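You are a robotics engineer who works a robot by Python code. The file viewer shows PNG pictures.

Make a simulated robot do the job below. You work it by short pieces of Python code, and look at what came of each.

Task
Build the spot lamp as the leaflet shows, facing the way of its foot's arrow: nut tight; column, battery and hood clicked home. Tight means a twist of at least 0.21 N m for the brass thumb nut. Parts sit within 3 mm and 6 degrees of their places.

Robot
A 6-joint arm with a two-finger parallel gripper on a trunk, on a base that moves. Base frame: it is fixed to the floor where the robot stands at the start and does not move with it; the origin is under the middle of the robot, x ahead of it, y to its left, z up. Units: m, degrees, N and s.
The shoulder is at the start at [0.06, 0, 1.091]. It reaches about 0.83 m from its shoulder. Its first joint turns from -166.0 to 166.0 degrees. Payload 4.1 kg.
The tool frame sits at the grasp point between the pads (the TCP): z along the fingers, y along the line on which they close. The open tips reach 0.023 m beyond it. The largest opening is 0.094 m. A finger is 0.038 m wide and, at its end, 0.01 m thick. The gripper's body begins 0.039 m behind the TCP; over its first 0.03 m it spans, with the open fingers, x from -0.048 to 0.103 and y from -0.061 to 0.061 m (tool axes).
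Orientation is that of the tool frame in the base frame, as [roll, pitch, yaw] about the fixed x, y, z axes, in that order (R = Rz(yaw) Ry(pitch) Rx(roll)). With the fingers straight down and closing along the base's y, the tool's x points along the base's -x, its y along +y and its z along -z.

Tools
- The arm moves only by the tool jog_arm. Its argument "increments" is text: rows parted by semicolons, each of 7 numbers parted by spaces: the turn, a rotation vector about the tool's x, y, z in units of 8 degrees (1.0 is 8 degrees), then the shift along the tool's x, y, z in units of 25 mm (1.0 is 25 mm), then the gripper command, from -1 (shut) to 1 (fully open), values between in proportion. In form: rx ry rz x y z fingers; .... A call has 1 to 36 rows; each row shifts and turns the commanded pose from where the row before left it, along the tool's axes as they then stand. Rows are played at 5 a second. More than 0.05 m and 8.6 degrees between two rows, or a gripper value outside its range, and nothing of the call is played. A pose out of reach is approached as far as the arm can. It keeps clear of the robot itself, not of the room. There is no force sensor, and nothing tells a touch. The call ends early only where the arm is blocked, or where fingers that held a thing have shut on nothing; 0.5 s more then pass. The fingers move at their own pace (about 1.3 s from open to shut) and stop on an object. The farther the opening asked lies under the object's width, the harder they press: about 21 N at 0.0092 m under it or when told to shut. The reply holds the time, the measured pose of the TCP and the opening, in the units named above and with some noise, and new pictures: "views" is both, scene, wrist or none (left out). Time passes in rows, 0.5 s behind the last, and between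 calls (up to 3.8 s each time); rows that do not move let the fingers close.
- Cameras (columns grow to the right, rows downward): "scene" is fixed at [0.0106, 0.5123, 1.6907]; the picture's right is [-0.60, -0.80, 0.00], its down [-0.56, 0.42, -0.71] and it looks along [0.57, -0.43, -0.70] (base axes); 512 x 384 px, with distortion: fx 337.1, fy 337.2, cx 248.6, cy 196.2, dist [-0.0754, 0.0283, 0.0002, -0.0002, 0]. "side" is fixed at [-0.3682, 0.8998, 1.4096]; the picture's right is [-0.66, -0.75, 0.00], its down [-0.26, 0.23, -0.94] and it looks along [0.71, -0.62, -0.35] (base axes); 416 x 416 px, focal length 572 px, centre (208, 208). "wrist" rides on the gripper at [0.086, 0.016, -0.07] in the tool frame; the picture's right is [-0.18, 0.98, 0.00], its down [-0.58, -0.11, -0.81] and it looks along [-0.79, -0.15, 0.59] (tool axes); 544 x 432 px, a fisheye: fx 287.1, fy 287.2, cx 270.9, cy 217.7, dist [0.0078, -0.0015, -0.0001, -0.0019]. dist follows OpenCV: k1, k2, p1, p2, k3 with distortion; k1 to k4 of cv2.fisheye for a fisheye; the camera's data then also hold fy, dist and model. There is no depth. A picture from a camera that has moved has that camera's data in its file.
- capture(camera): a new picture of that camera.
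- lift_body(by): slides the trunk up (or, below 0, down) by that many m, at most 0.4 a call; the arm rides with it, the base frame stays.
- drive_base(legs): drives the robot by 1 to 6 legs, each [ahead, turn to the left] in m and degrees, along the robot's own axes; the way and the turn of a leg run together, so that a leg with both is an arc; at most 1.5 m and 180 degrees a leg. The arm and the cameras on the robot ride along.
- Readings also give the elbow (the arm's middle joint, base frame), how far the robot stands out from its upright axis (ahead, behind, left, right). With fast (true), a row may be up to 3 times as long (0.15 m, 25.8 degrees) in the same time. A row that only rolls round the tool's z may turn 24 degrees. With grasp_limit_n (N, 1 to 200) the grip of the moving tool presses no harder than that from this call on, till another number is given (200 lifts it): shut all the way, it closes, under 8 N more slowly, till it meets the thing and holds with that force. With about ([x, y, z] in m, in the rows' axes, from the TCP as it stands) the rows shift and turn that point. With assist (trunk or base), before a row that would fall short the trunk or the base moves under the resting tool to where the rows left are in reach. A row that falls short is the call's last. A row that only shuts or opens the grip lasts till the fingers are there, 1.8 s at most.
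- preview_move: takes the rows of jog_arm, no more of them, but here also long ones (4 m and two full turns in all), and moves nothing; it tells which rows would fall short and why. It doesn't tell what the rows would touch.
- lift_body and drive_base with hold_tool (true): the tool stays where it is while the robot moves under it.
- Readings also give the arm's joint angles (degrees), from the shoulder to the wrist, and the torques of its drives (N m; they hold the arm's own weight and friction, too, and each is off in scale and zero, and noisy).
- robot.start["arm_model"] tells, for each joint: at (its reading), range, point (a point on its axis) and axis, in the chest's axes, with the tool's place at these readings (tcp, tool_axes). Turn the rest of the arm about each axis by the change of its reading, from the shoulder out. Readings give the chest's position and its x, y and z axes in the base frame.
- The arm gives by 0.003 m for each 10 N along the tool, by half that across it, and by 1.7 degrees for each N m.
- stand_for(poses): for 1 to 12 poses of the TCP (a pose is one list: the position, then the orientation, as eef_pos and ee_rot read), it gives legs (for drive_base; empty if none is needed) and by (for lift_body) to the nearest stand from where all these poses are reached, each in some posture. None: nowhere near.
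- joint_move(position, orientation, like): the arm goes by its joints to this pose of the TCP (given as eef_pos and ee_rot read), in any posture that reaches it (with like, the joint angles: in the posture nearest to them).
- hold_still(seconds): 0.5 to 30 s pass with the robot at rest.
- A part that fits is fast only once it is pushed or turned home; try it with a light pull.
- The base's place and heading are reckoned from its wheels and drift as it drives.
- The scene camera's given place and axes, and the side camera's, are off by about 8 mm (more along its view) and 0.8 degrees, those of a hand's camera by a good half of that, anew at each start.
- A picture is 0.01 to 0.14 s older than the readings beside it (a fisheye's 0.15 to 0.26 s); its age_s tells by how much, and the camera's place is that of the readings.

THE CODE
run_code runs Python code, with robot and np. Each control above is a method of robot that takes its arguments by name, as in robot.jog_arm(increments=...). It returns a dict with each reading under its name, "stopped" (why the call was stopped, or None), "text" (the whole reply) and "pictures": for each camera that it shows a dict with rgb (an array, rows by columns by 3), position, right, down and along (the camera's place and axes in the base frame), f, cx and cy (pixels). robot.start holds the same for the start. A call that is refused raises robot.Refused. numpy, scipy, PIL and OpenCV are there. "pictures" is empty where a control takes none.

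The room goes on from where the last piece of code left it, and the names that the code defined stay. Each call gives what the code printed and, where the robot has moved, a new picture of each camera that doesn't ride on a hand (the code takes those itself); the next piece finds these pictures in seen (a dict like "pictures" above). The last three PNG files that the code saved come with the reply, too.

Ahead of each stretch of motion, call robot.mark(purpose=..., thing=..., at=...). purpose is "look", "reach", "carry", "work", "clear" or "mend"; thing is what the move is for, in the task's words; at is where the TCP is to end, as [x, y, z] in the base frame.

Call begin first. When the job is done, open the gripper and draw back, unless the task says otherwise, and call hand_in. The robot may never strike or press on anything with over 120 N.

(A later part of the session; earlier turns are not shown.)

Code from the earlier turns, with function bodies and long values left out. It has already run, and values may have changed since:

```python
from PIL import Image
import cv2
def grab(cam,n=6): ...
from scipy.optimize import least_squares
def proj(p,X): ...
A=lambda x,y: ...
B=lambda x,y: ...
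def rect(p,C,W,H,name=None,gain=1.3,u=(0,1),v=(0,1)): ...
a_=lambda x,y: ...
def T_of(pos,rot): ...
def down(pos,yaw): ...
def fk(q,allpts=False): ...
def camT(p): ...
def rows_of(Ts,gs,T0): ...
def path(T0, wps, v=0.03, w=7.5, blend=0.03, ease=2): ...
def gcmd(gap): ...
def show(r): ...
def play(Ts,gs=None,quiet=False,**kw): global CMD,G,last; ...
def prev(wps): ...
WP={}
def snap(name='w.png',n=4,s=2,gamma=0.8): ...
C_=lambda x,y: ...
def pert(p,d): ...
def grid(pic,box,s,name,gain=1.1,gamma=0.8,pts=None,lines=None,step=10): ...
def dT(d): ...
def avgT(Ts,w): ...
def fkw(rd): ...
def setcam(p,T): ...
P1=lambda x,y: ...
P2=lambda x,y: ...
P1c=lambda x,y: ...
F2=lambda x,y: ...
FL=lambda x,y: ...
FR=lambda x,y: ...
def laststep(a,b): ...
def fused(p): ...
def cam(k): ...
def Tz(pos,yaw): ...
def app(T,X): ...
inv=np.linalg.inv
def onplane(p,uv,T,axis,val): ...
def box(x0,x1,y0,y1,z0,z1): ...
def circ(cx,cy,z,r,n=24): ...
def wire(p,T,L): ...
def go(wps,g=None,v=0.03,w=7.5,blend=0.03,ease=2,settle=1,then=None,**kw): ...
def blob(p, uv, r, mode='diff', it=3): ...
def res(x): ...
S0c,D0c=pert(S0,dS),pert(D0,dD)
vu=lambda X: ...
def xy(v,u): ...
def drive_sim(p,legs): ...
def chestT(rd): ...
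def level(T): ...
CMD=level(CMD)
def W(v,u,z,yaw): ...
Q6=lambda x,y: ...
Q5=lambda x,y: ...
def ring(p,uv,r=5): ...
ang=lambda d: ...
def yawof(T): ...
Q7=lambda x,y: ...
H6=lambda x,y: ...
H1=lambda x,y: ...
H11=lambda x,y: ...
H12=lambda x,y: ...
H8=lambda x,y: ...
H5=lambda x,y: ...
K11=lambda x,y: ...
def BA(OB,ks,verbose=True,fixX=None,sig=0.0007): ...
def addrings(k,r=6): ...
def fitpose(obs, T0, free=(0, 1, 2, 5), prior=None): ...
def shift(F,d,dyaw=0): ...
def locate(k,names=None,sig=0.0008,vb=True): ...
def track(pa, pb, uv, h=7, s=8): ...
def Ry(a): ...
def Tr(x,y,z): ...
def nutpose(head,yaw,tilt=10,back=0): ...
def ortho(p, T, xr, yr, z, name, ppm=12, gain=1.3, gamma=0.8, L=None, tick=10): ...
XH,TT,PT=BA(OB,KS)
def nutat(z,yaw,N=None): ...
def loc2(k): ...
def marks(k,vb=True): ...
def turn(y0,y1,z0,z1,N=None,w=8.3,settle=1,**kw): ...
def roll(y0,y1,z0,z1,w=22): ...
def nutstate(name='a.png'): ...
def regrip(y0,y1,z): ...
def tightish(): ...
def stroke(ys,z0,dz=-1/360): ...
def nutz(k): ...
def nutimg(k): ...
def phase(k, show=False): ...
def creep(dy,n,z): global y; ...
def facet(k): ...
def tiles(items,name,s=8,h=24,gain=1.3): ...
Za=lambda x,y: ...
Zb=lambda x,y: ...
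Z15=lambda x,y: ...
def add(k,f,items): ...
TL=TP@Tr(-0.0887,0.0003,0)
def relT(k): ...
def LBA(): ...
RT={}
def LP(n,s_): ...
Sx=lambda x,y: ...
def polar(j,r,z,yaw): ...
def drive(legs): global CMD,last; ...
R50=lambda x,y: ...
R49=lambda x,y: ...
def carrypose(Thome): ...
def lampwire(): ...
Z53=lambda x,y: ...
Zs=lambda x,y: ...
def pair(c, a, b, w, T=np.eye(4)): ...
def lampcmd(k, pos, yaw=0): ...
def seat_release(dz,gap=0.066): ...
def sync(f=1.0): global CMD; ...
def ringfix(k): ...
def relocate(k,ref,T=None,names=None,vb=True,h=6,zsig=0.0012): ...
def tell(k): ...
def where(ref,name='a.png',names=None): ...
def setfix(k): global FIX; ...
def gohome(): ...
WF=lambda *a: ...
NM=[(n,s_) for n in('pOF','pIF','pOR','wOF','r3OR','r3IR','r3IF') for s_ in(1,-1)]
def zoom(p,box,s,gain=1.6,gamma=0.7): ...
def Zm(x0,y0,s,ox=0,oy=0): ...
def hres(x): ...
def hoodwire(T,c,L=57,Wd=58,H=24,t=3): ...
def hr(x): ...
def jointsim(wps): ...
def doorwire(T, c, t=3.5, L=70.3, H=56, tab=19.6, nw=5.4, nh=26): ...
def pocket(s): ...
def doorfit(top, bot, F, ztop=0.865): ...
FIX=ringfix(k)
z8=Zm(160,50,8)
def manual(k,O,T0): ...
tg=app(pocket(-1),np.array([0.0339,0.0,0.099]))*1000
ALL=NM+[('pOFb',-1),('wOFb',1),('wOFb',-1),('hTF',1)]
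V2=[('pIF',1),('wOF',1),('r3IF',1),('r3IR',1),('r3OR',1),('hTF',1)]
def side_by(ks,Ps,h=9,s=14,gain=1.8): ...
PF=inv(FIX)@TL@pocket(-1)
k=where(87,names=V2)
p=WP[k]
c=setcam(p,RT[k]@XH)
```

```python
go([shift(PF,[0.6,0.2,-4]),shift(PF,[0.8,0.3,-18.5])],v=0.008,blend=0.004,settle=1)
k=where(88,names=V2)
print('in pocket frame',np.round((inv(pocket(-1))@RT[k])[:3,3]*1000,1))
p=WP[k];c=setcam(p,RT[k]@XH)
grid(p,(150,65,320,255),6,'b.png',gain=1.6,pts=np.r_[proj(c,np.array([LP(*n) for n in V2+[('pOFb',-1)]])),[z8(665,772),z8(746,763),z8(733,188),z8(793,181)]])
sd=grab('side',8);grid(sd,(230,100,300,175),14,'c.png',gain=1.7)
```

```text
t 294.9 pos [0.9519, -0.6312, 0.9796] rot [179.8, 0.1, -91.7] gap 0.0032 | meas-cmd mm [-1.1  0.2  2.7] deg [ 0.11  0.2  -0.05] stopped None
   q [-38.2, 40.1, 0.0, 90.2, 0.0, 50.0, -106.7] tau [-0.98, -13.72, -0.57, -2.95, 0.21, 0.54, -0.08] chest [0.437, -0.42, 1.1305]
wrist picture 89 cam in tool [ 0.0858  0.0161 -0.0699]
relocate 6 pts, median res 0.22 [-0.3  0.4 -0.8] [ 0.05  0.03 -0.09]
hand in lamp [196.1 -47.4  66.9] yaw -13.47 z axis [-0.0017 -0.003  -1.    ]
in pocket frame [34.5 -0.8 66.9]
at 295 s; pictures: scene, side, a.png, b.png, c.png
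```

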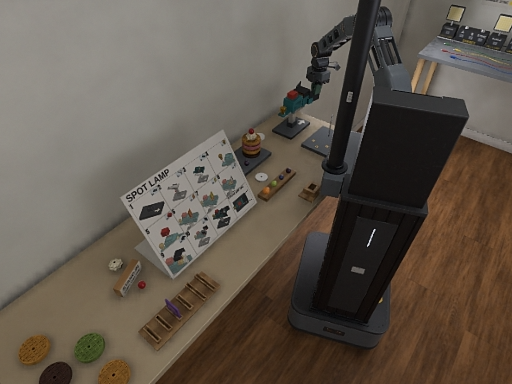

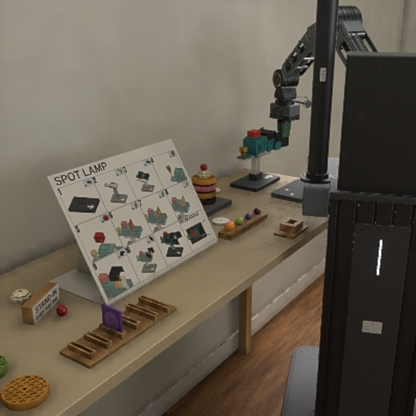

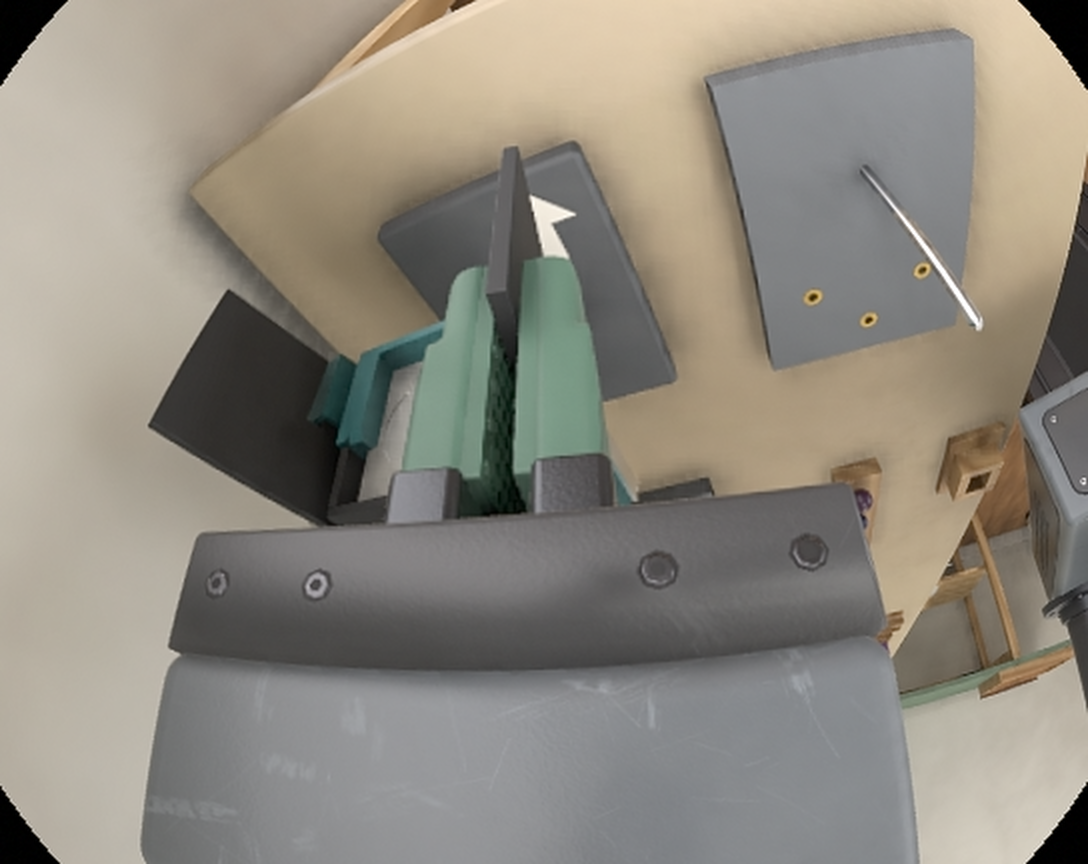

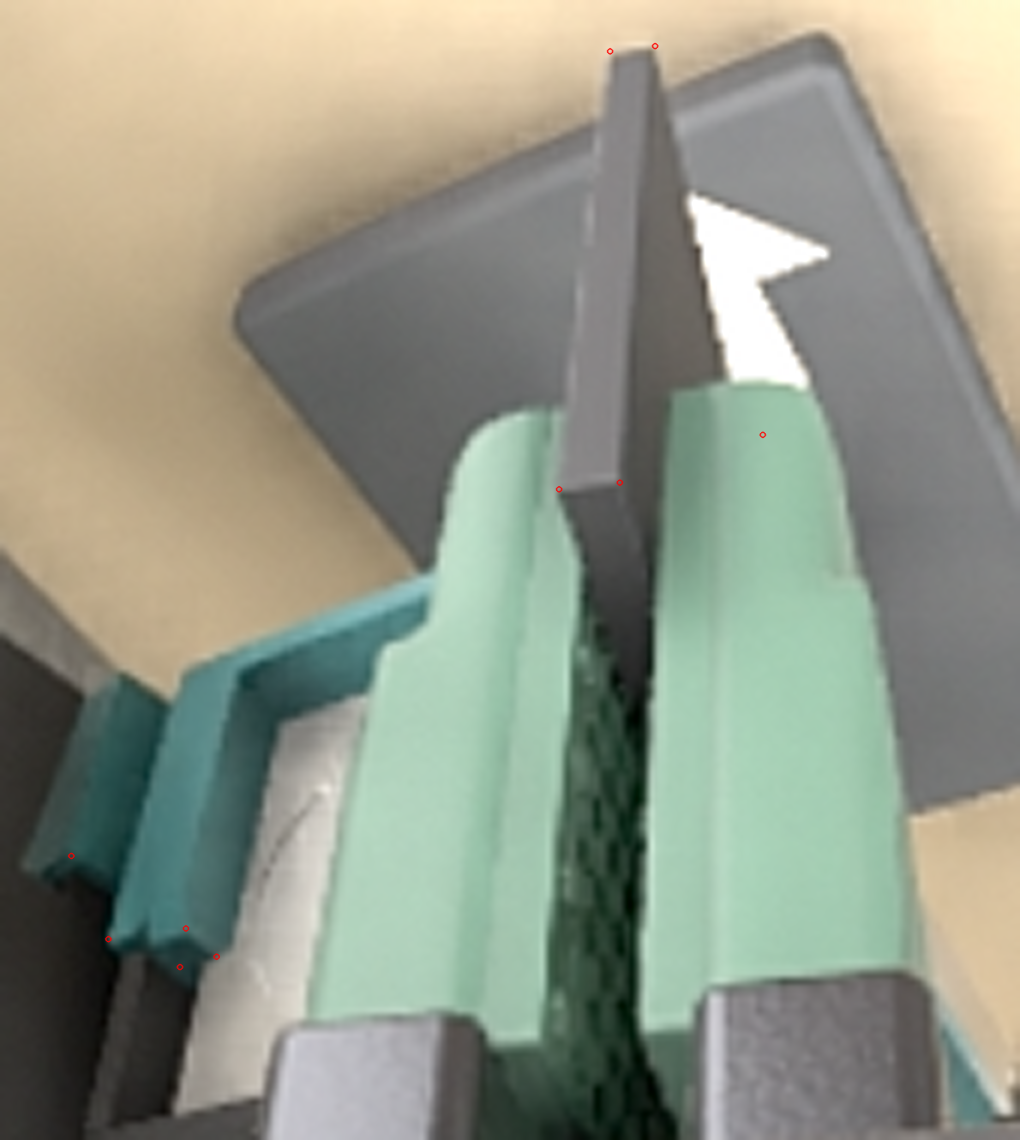

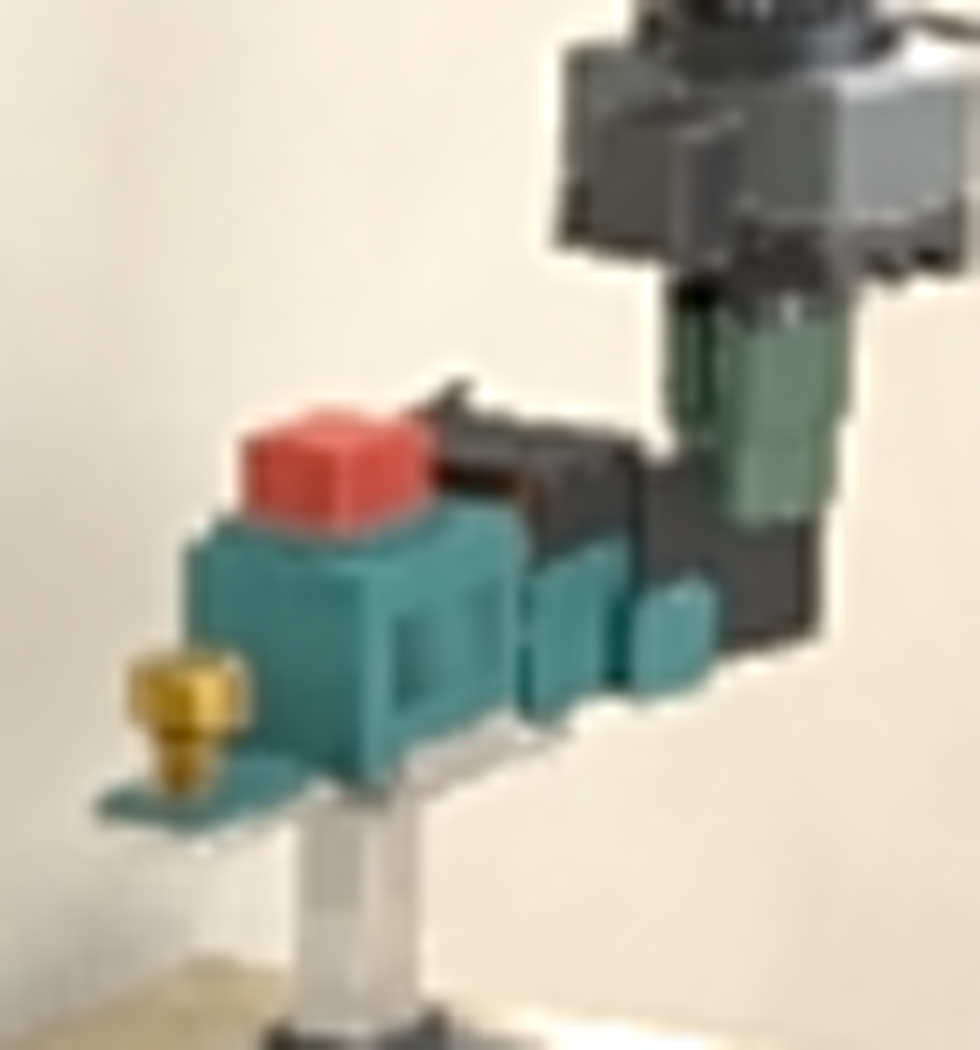

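```python
Tm=shift(PF,[0,0,1.8]);T1_=shift(PF,[1,0,50]);T=shift(PF,[1,0,105]);robot.mark(purpose='clear',thing='second barn door',at=T[:3,3].tolist())
play([Tm,Tm],[-1,gcmd(0.026)])
z0_=CMD[2,3];Ts=path(CMD,[T],0.025,7.5);Ts+=[Ts[-1]]*2
play(Ts,[gcmd(0.026) if t[2,3]-z0_<0.06 else 1 for t in Ts])
p=snap('a.png');k=len(WP)-1
relocate(k,86,names=V2+[('wOF',-1),('hTF',-1),('r3IR',-1),('r3IF',-1)]);tell(k)
c=setcam(p,RT[k]@XH)
grid(p,(130,20,330,200),6,'b.png',gain=1.8,lines=doorwire(pocket(1)@Tr(0,0,0.004),c,t=4,L=70,tab=20,H=57.5)+doorwire(pocket(-1)@Tr(0,0,0.004),c,t=4,L=70,tab=20,H=57.5))
sd=grab('side',8);grid(sd,(225,115,300,195),13,'c.png',gain=1.7)
```

```text
t 296.2 pos [0.953, -0.6309, 0.9773] rot [179.5, -0.1, -91.7] gap 0.0263 | meas-cmd mm [-0.   0.5 -1.4] deg [-0.09  0.5  -0.05] stopped None
   q [-38.3, 40.2, 0.0, 90.0, -0.2, 50.1, -106.4] tau [-0.24, -17.23, -0.46, -4.43, 0.05, 0.05, 0.08] chest [0.4372, -0.4199, 1.1304]
t 298.2 pos [0.9551, -0.6312, 1.0832] rot [179.7, -0.2, -91.7] gap 0.0938 | meas-cmd mm [2.1 1.2 1.3] deg [-0.19  0.31 -0.05] stopped None
   q [-38.3, 31.5, 0.0, 84.8, -0.2, 63.9, -106.5] tau [-0.09, -15.72, -0.68, -4.73, 0.04, 0.02, 0.06] chest [0.4373, -0.42, 1.1304]
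wrist picture 90 cam in tool [ 0.0863  0.0154 -0.0703]
relocate 10 pts, median res 0.25 [-1.4  0.4  1.1] [-0.06 -0.01  0.06]
hand in lamp [196.2 -43.8 169.4] yaw -13.64 z axis [ 0.0006 -0.0063 -1.    ]
at 298 s; pictures: scene, side, a.png, b.png, c.png
```

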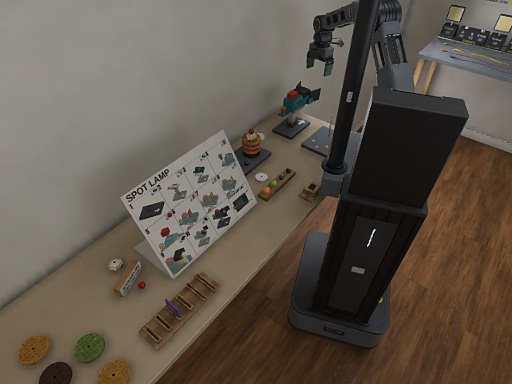

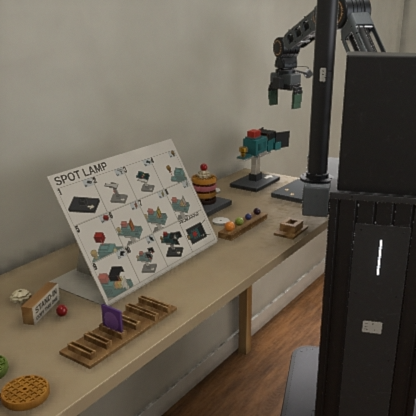

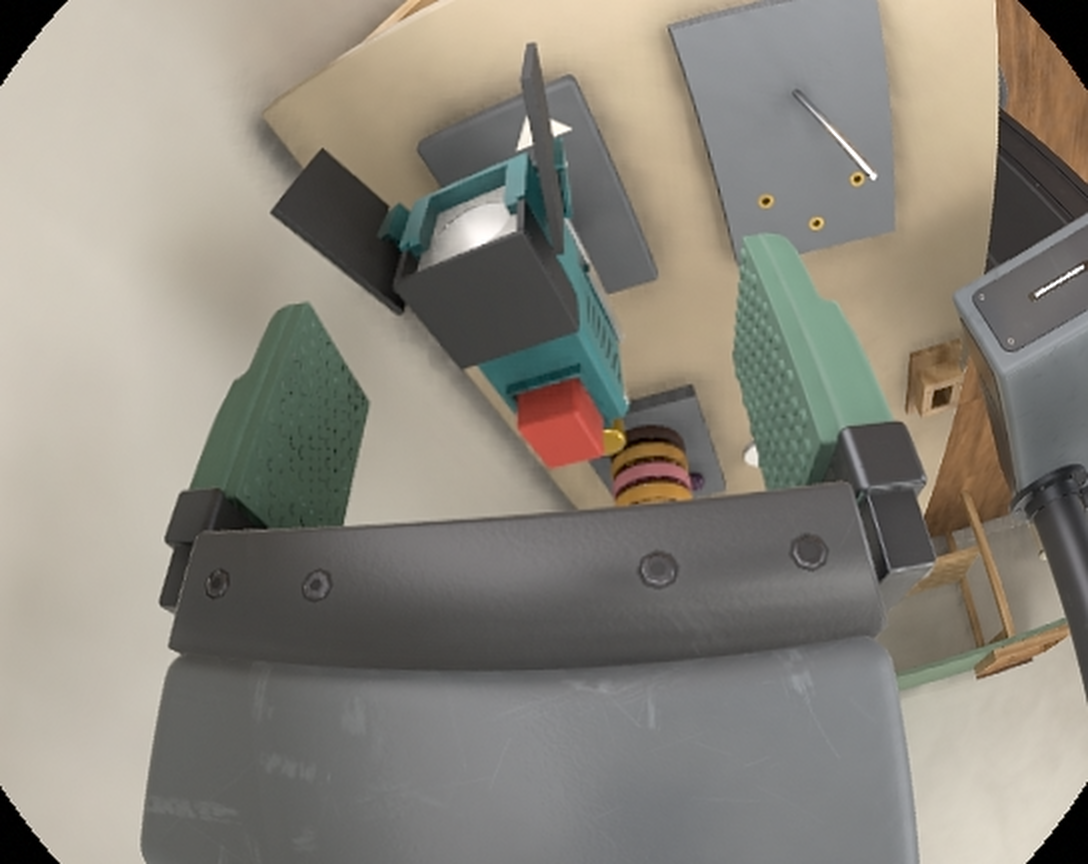

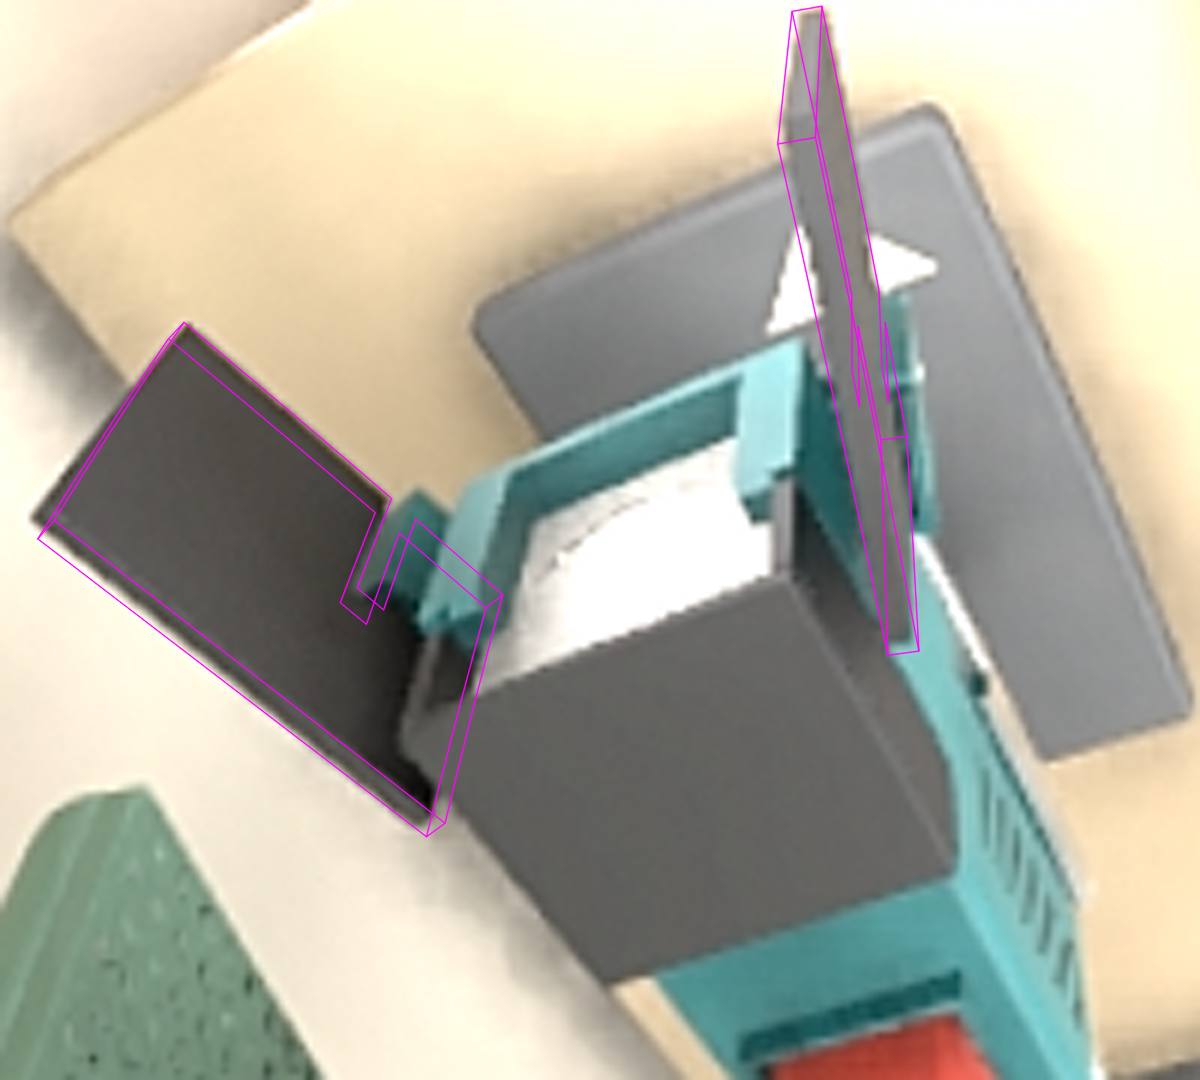

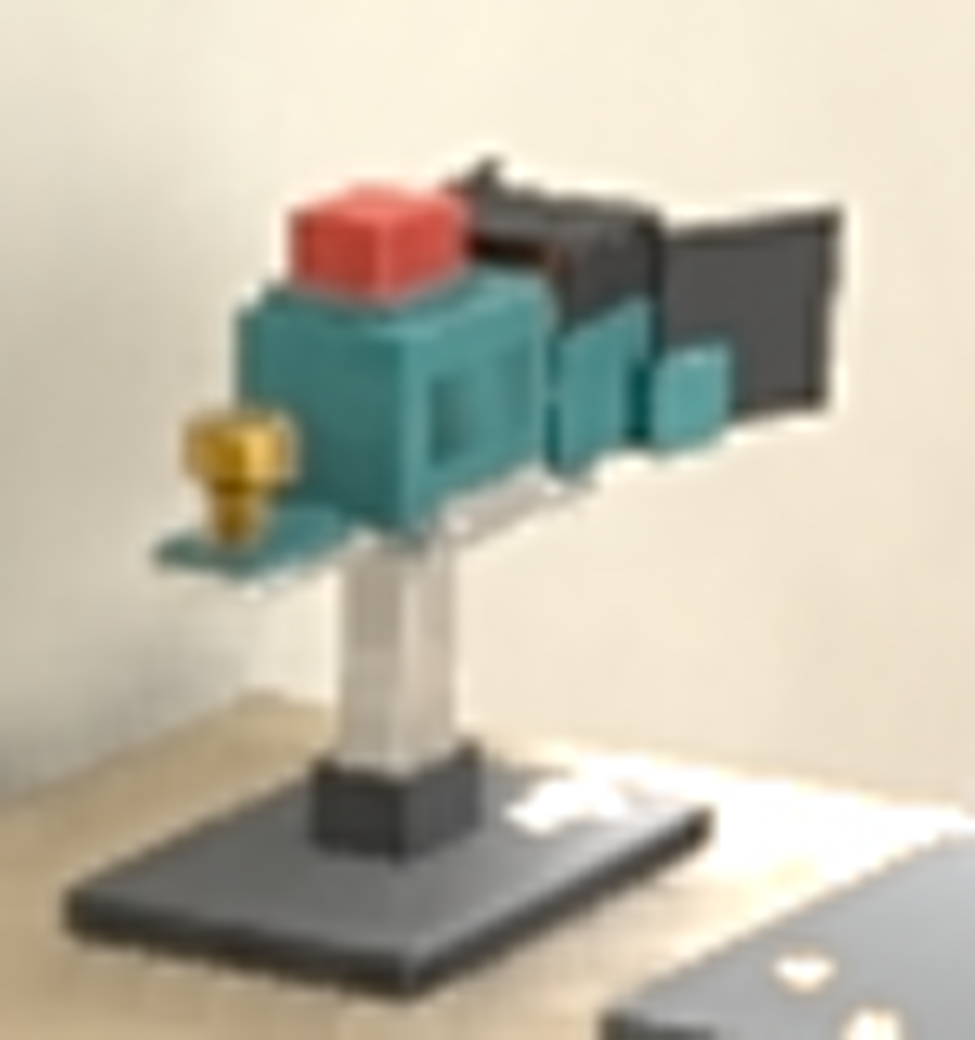

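```python
sc=grab('scene',8);st=robot.start['pictures'];print(st.keys())
A_=zoom(st['scene'],(0,70,350,384),2,1.4);B_=zoom(sc,(0,70,350,384),2,1.4);Image.fromarray(np.hstack([A_,B_])).save('a.png')
d0=st['side'] if 'side' in st else D0c
Image.fromarray(np.hstack([zoom(d0,(0,110,330,416),2,1.3),zoom(sd,(0,110,330,416),2,1.3)])).save('b.png')
z6=Zm(130,20,6);c=setcam(WP[90],RT[90]@XH)
O=[((60,-2,0),z6(185,323)),((60,2,57.5),z6(31,518)),((-10,2,57.5),z6(418,826)),((-10,-2,57.5),z6(434,813))]
s=least_squares(lambda d:np.r_[np.concatenate([proj(c,app(pocket(1)@Tr(0,0,0.004)@dT(d),np.array(P)/1000))-u for P,u in O])/0.4,d[:3]/0.001,d[3:]/0.05],np.zeros(6),x_scale=0.001)
print('left door: shift mm',np.round(s.x[:3]*1000,1),'turn deg',np.round(np.degrees(s.x[3:]),1),'centre',np.round((app(dT(s.x),np.array([0.025,0,0.029]))-[0.025,0,0.029])*1000,1))
```

```text
dict_keys(['scene', 'wrist', 'side'])
left door: shift mm [-0.4  0.6  0. ] turn deg [1.2 2.7 0.9] centre [ 0.9  0.4 -1.2]
at 298 s; pictures: a.png, b.png
```

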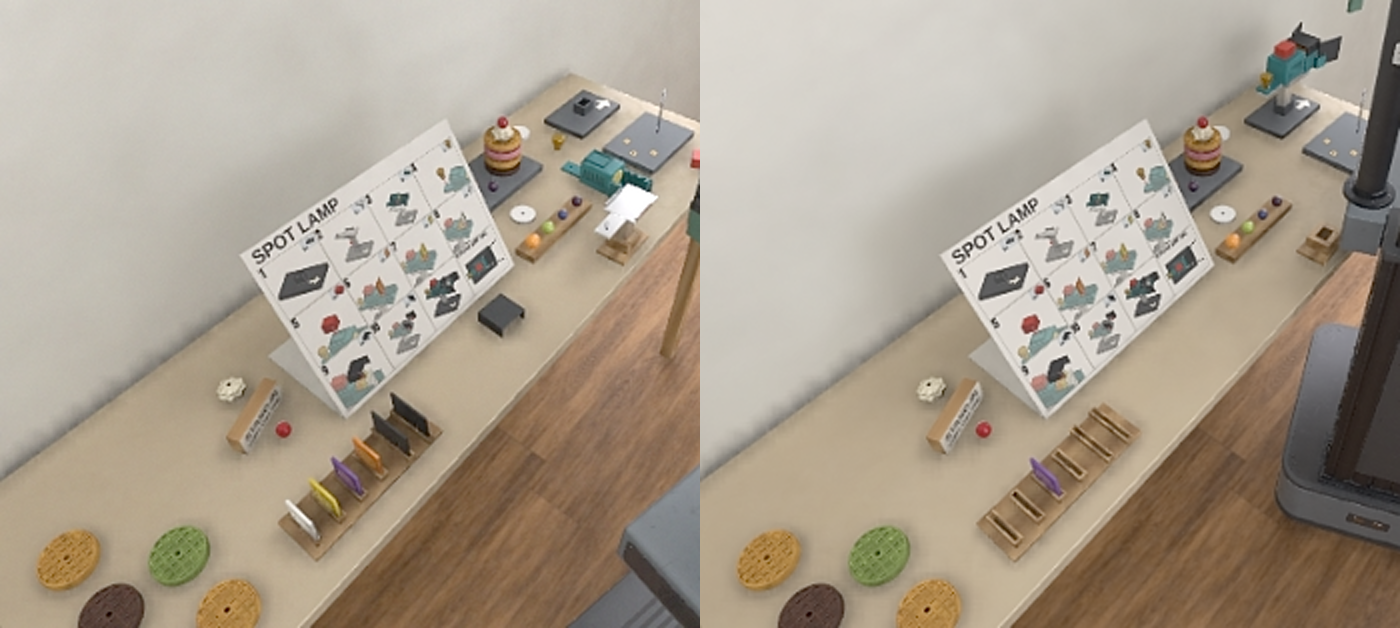

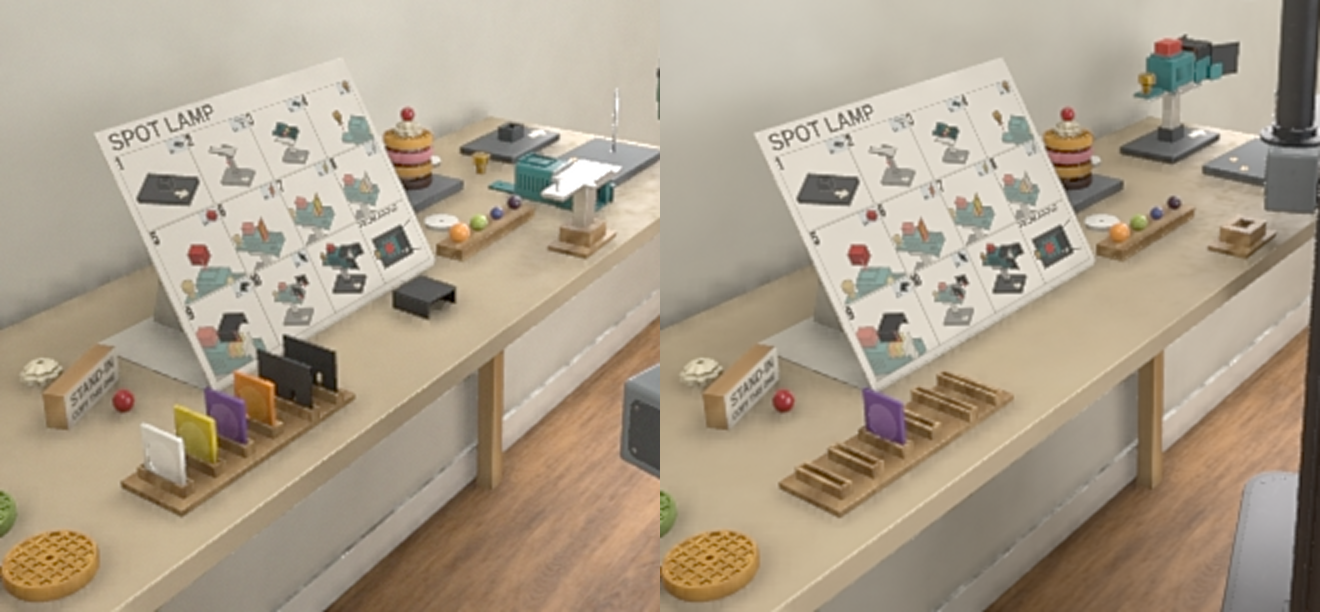

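Request:
hand_in()

```text
Handed in.
```

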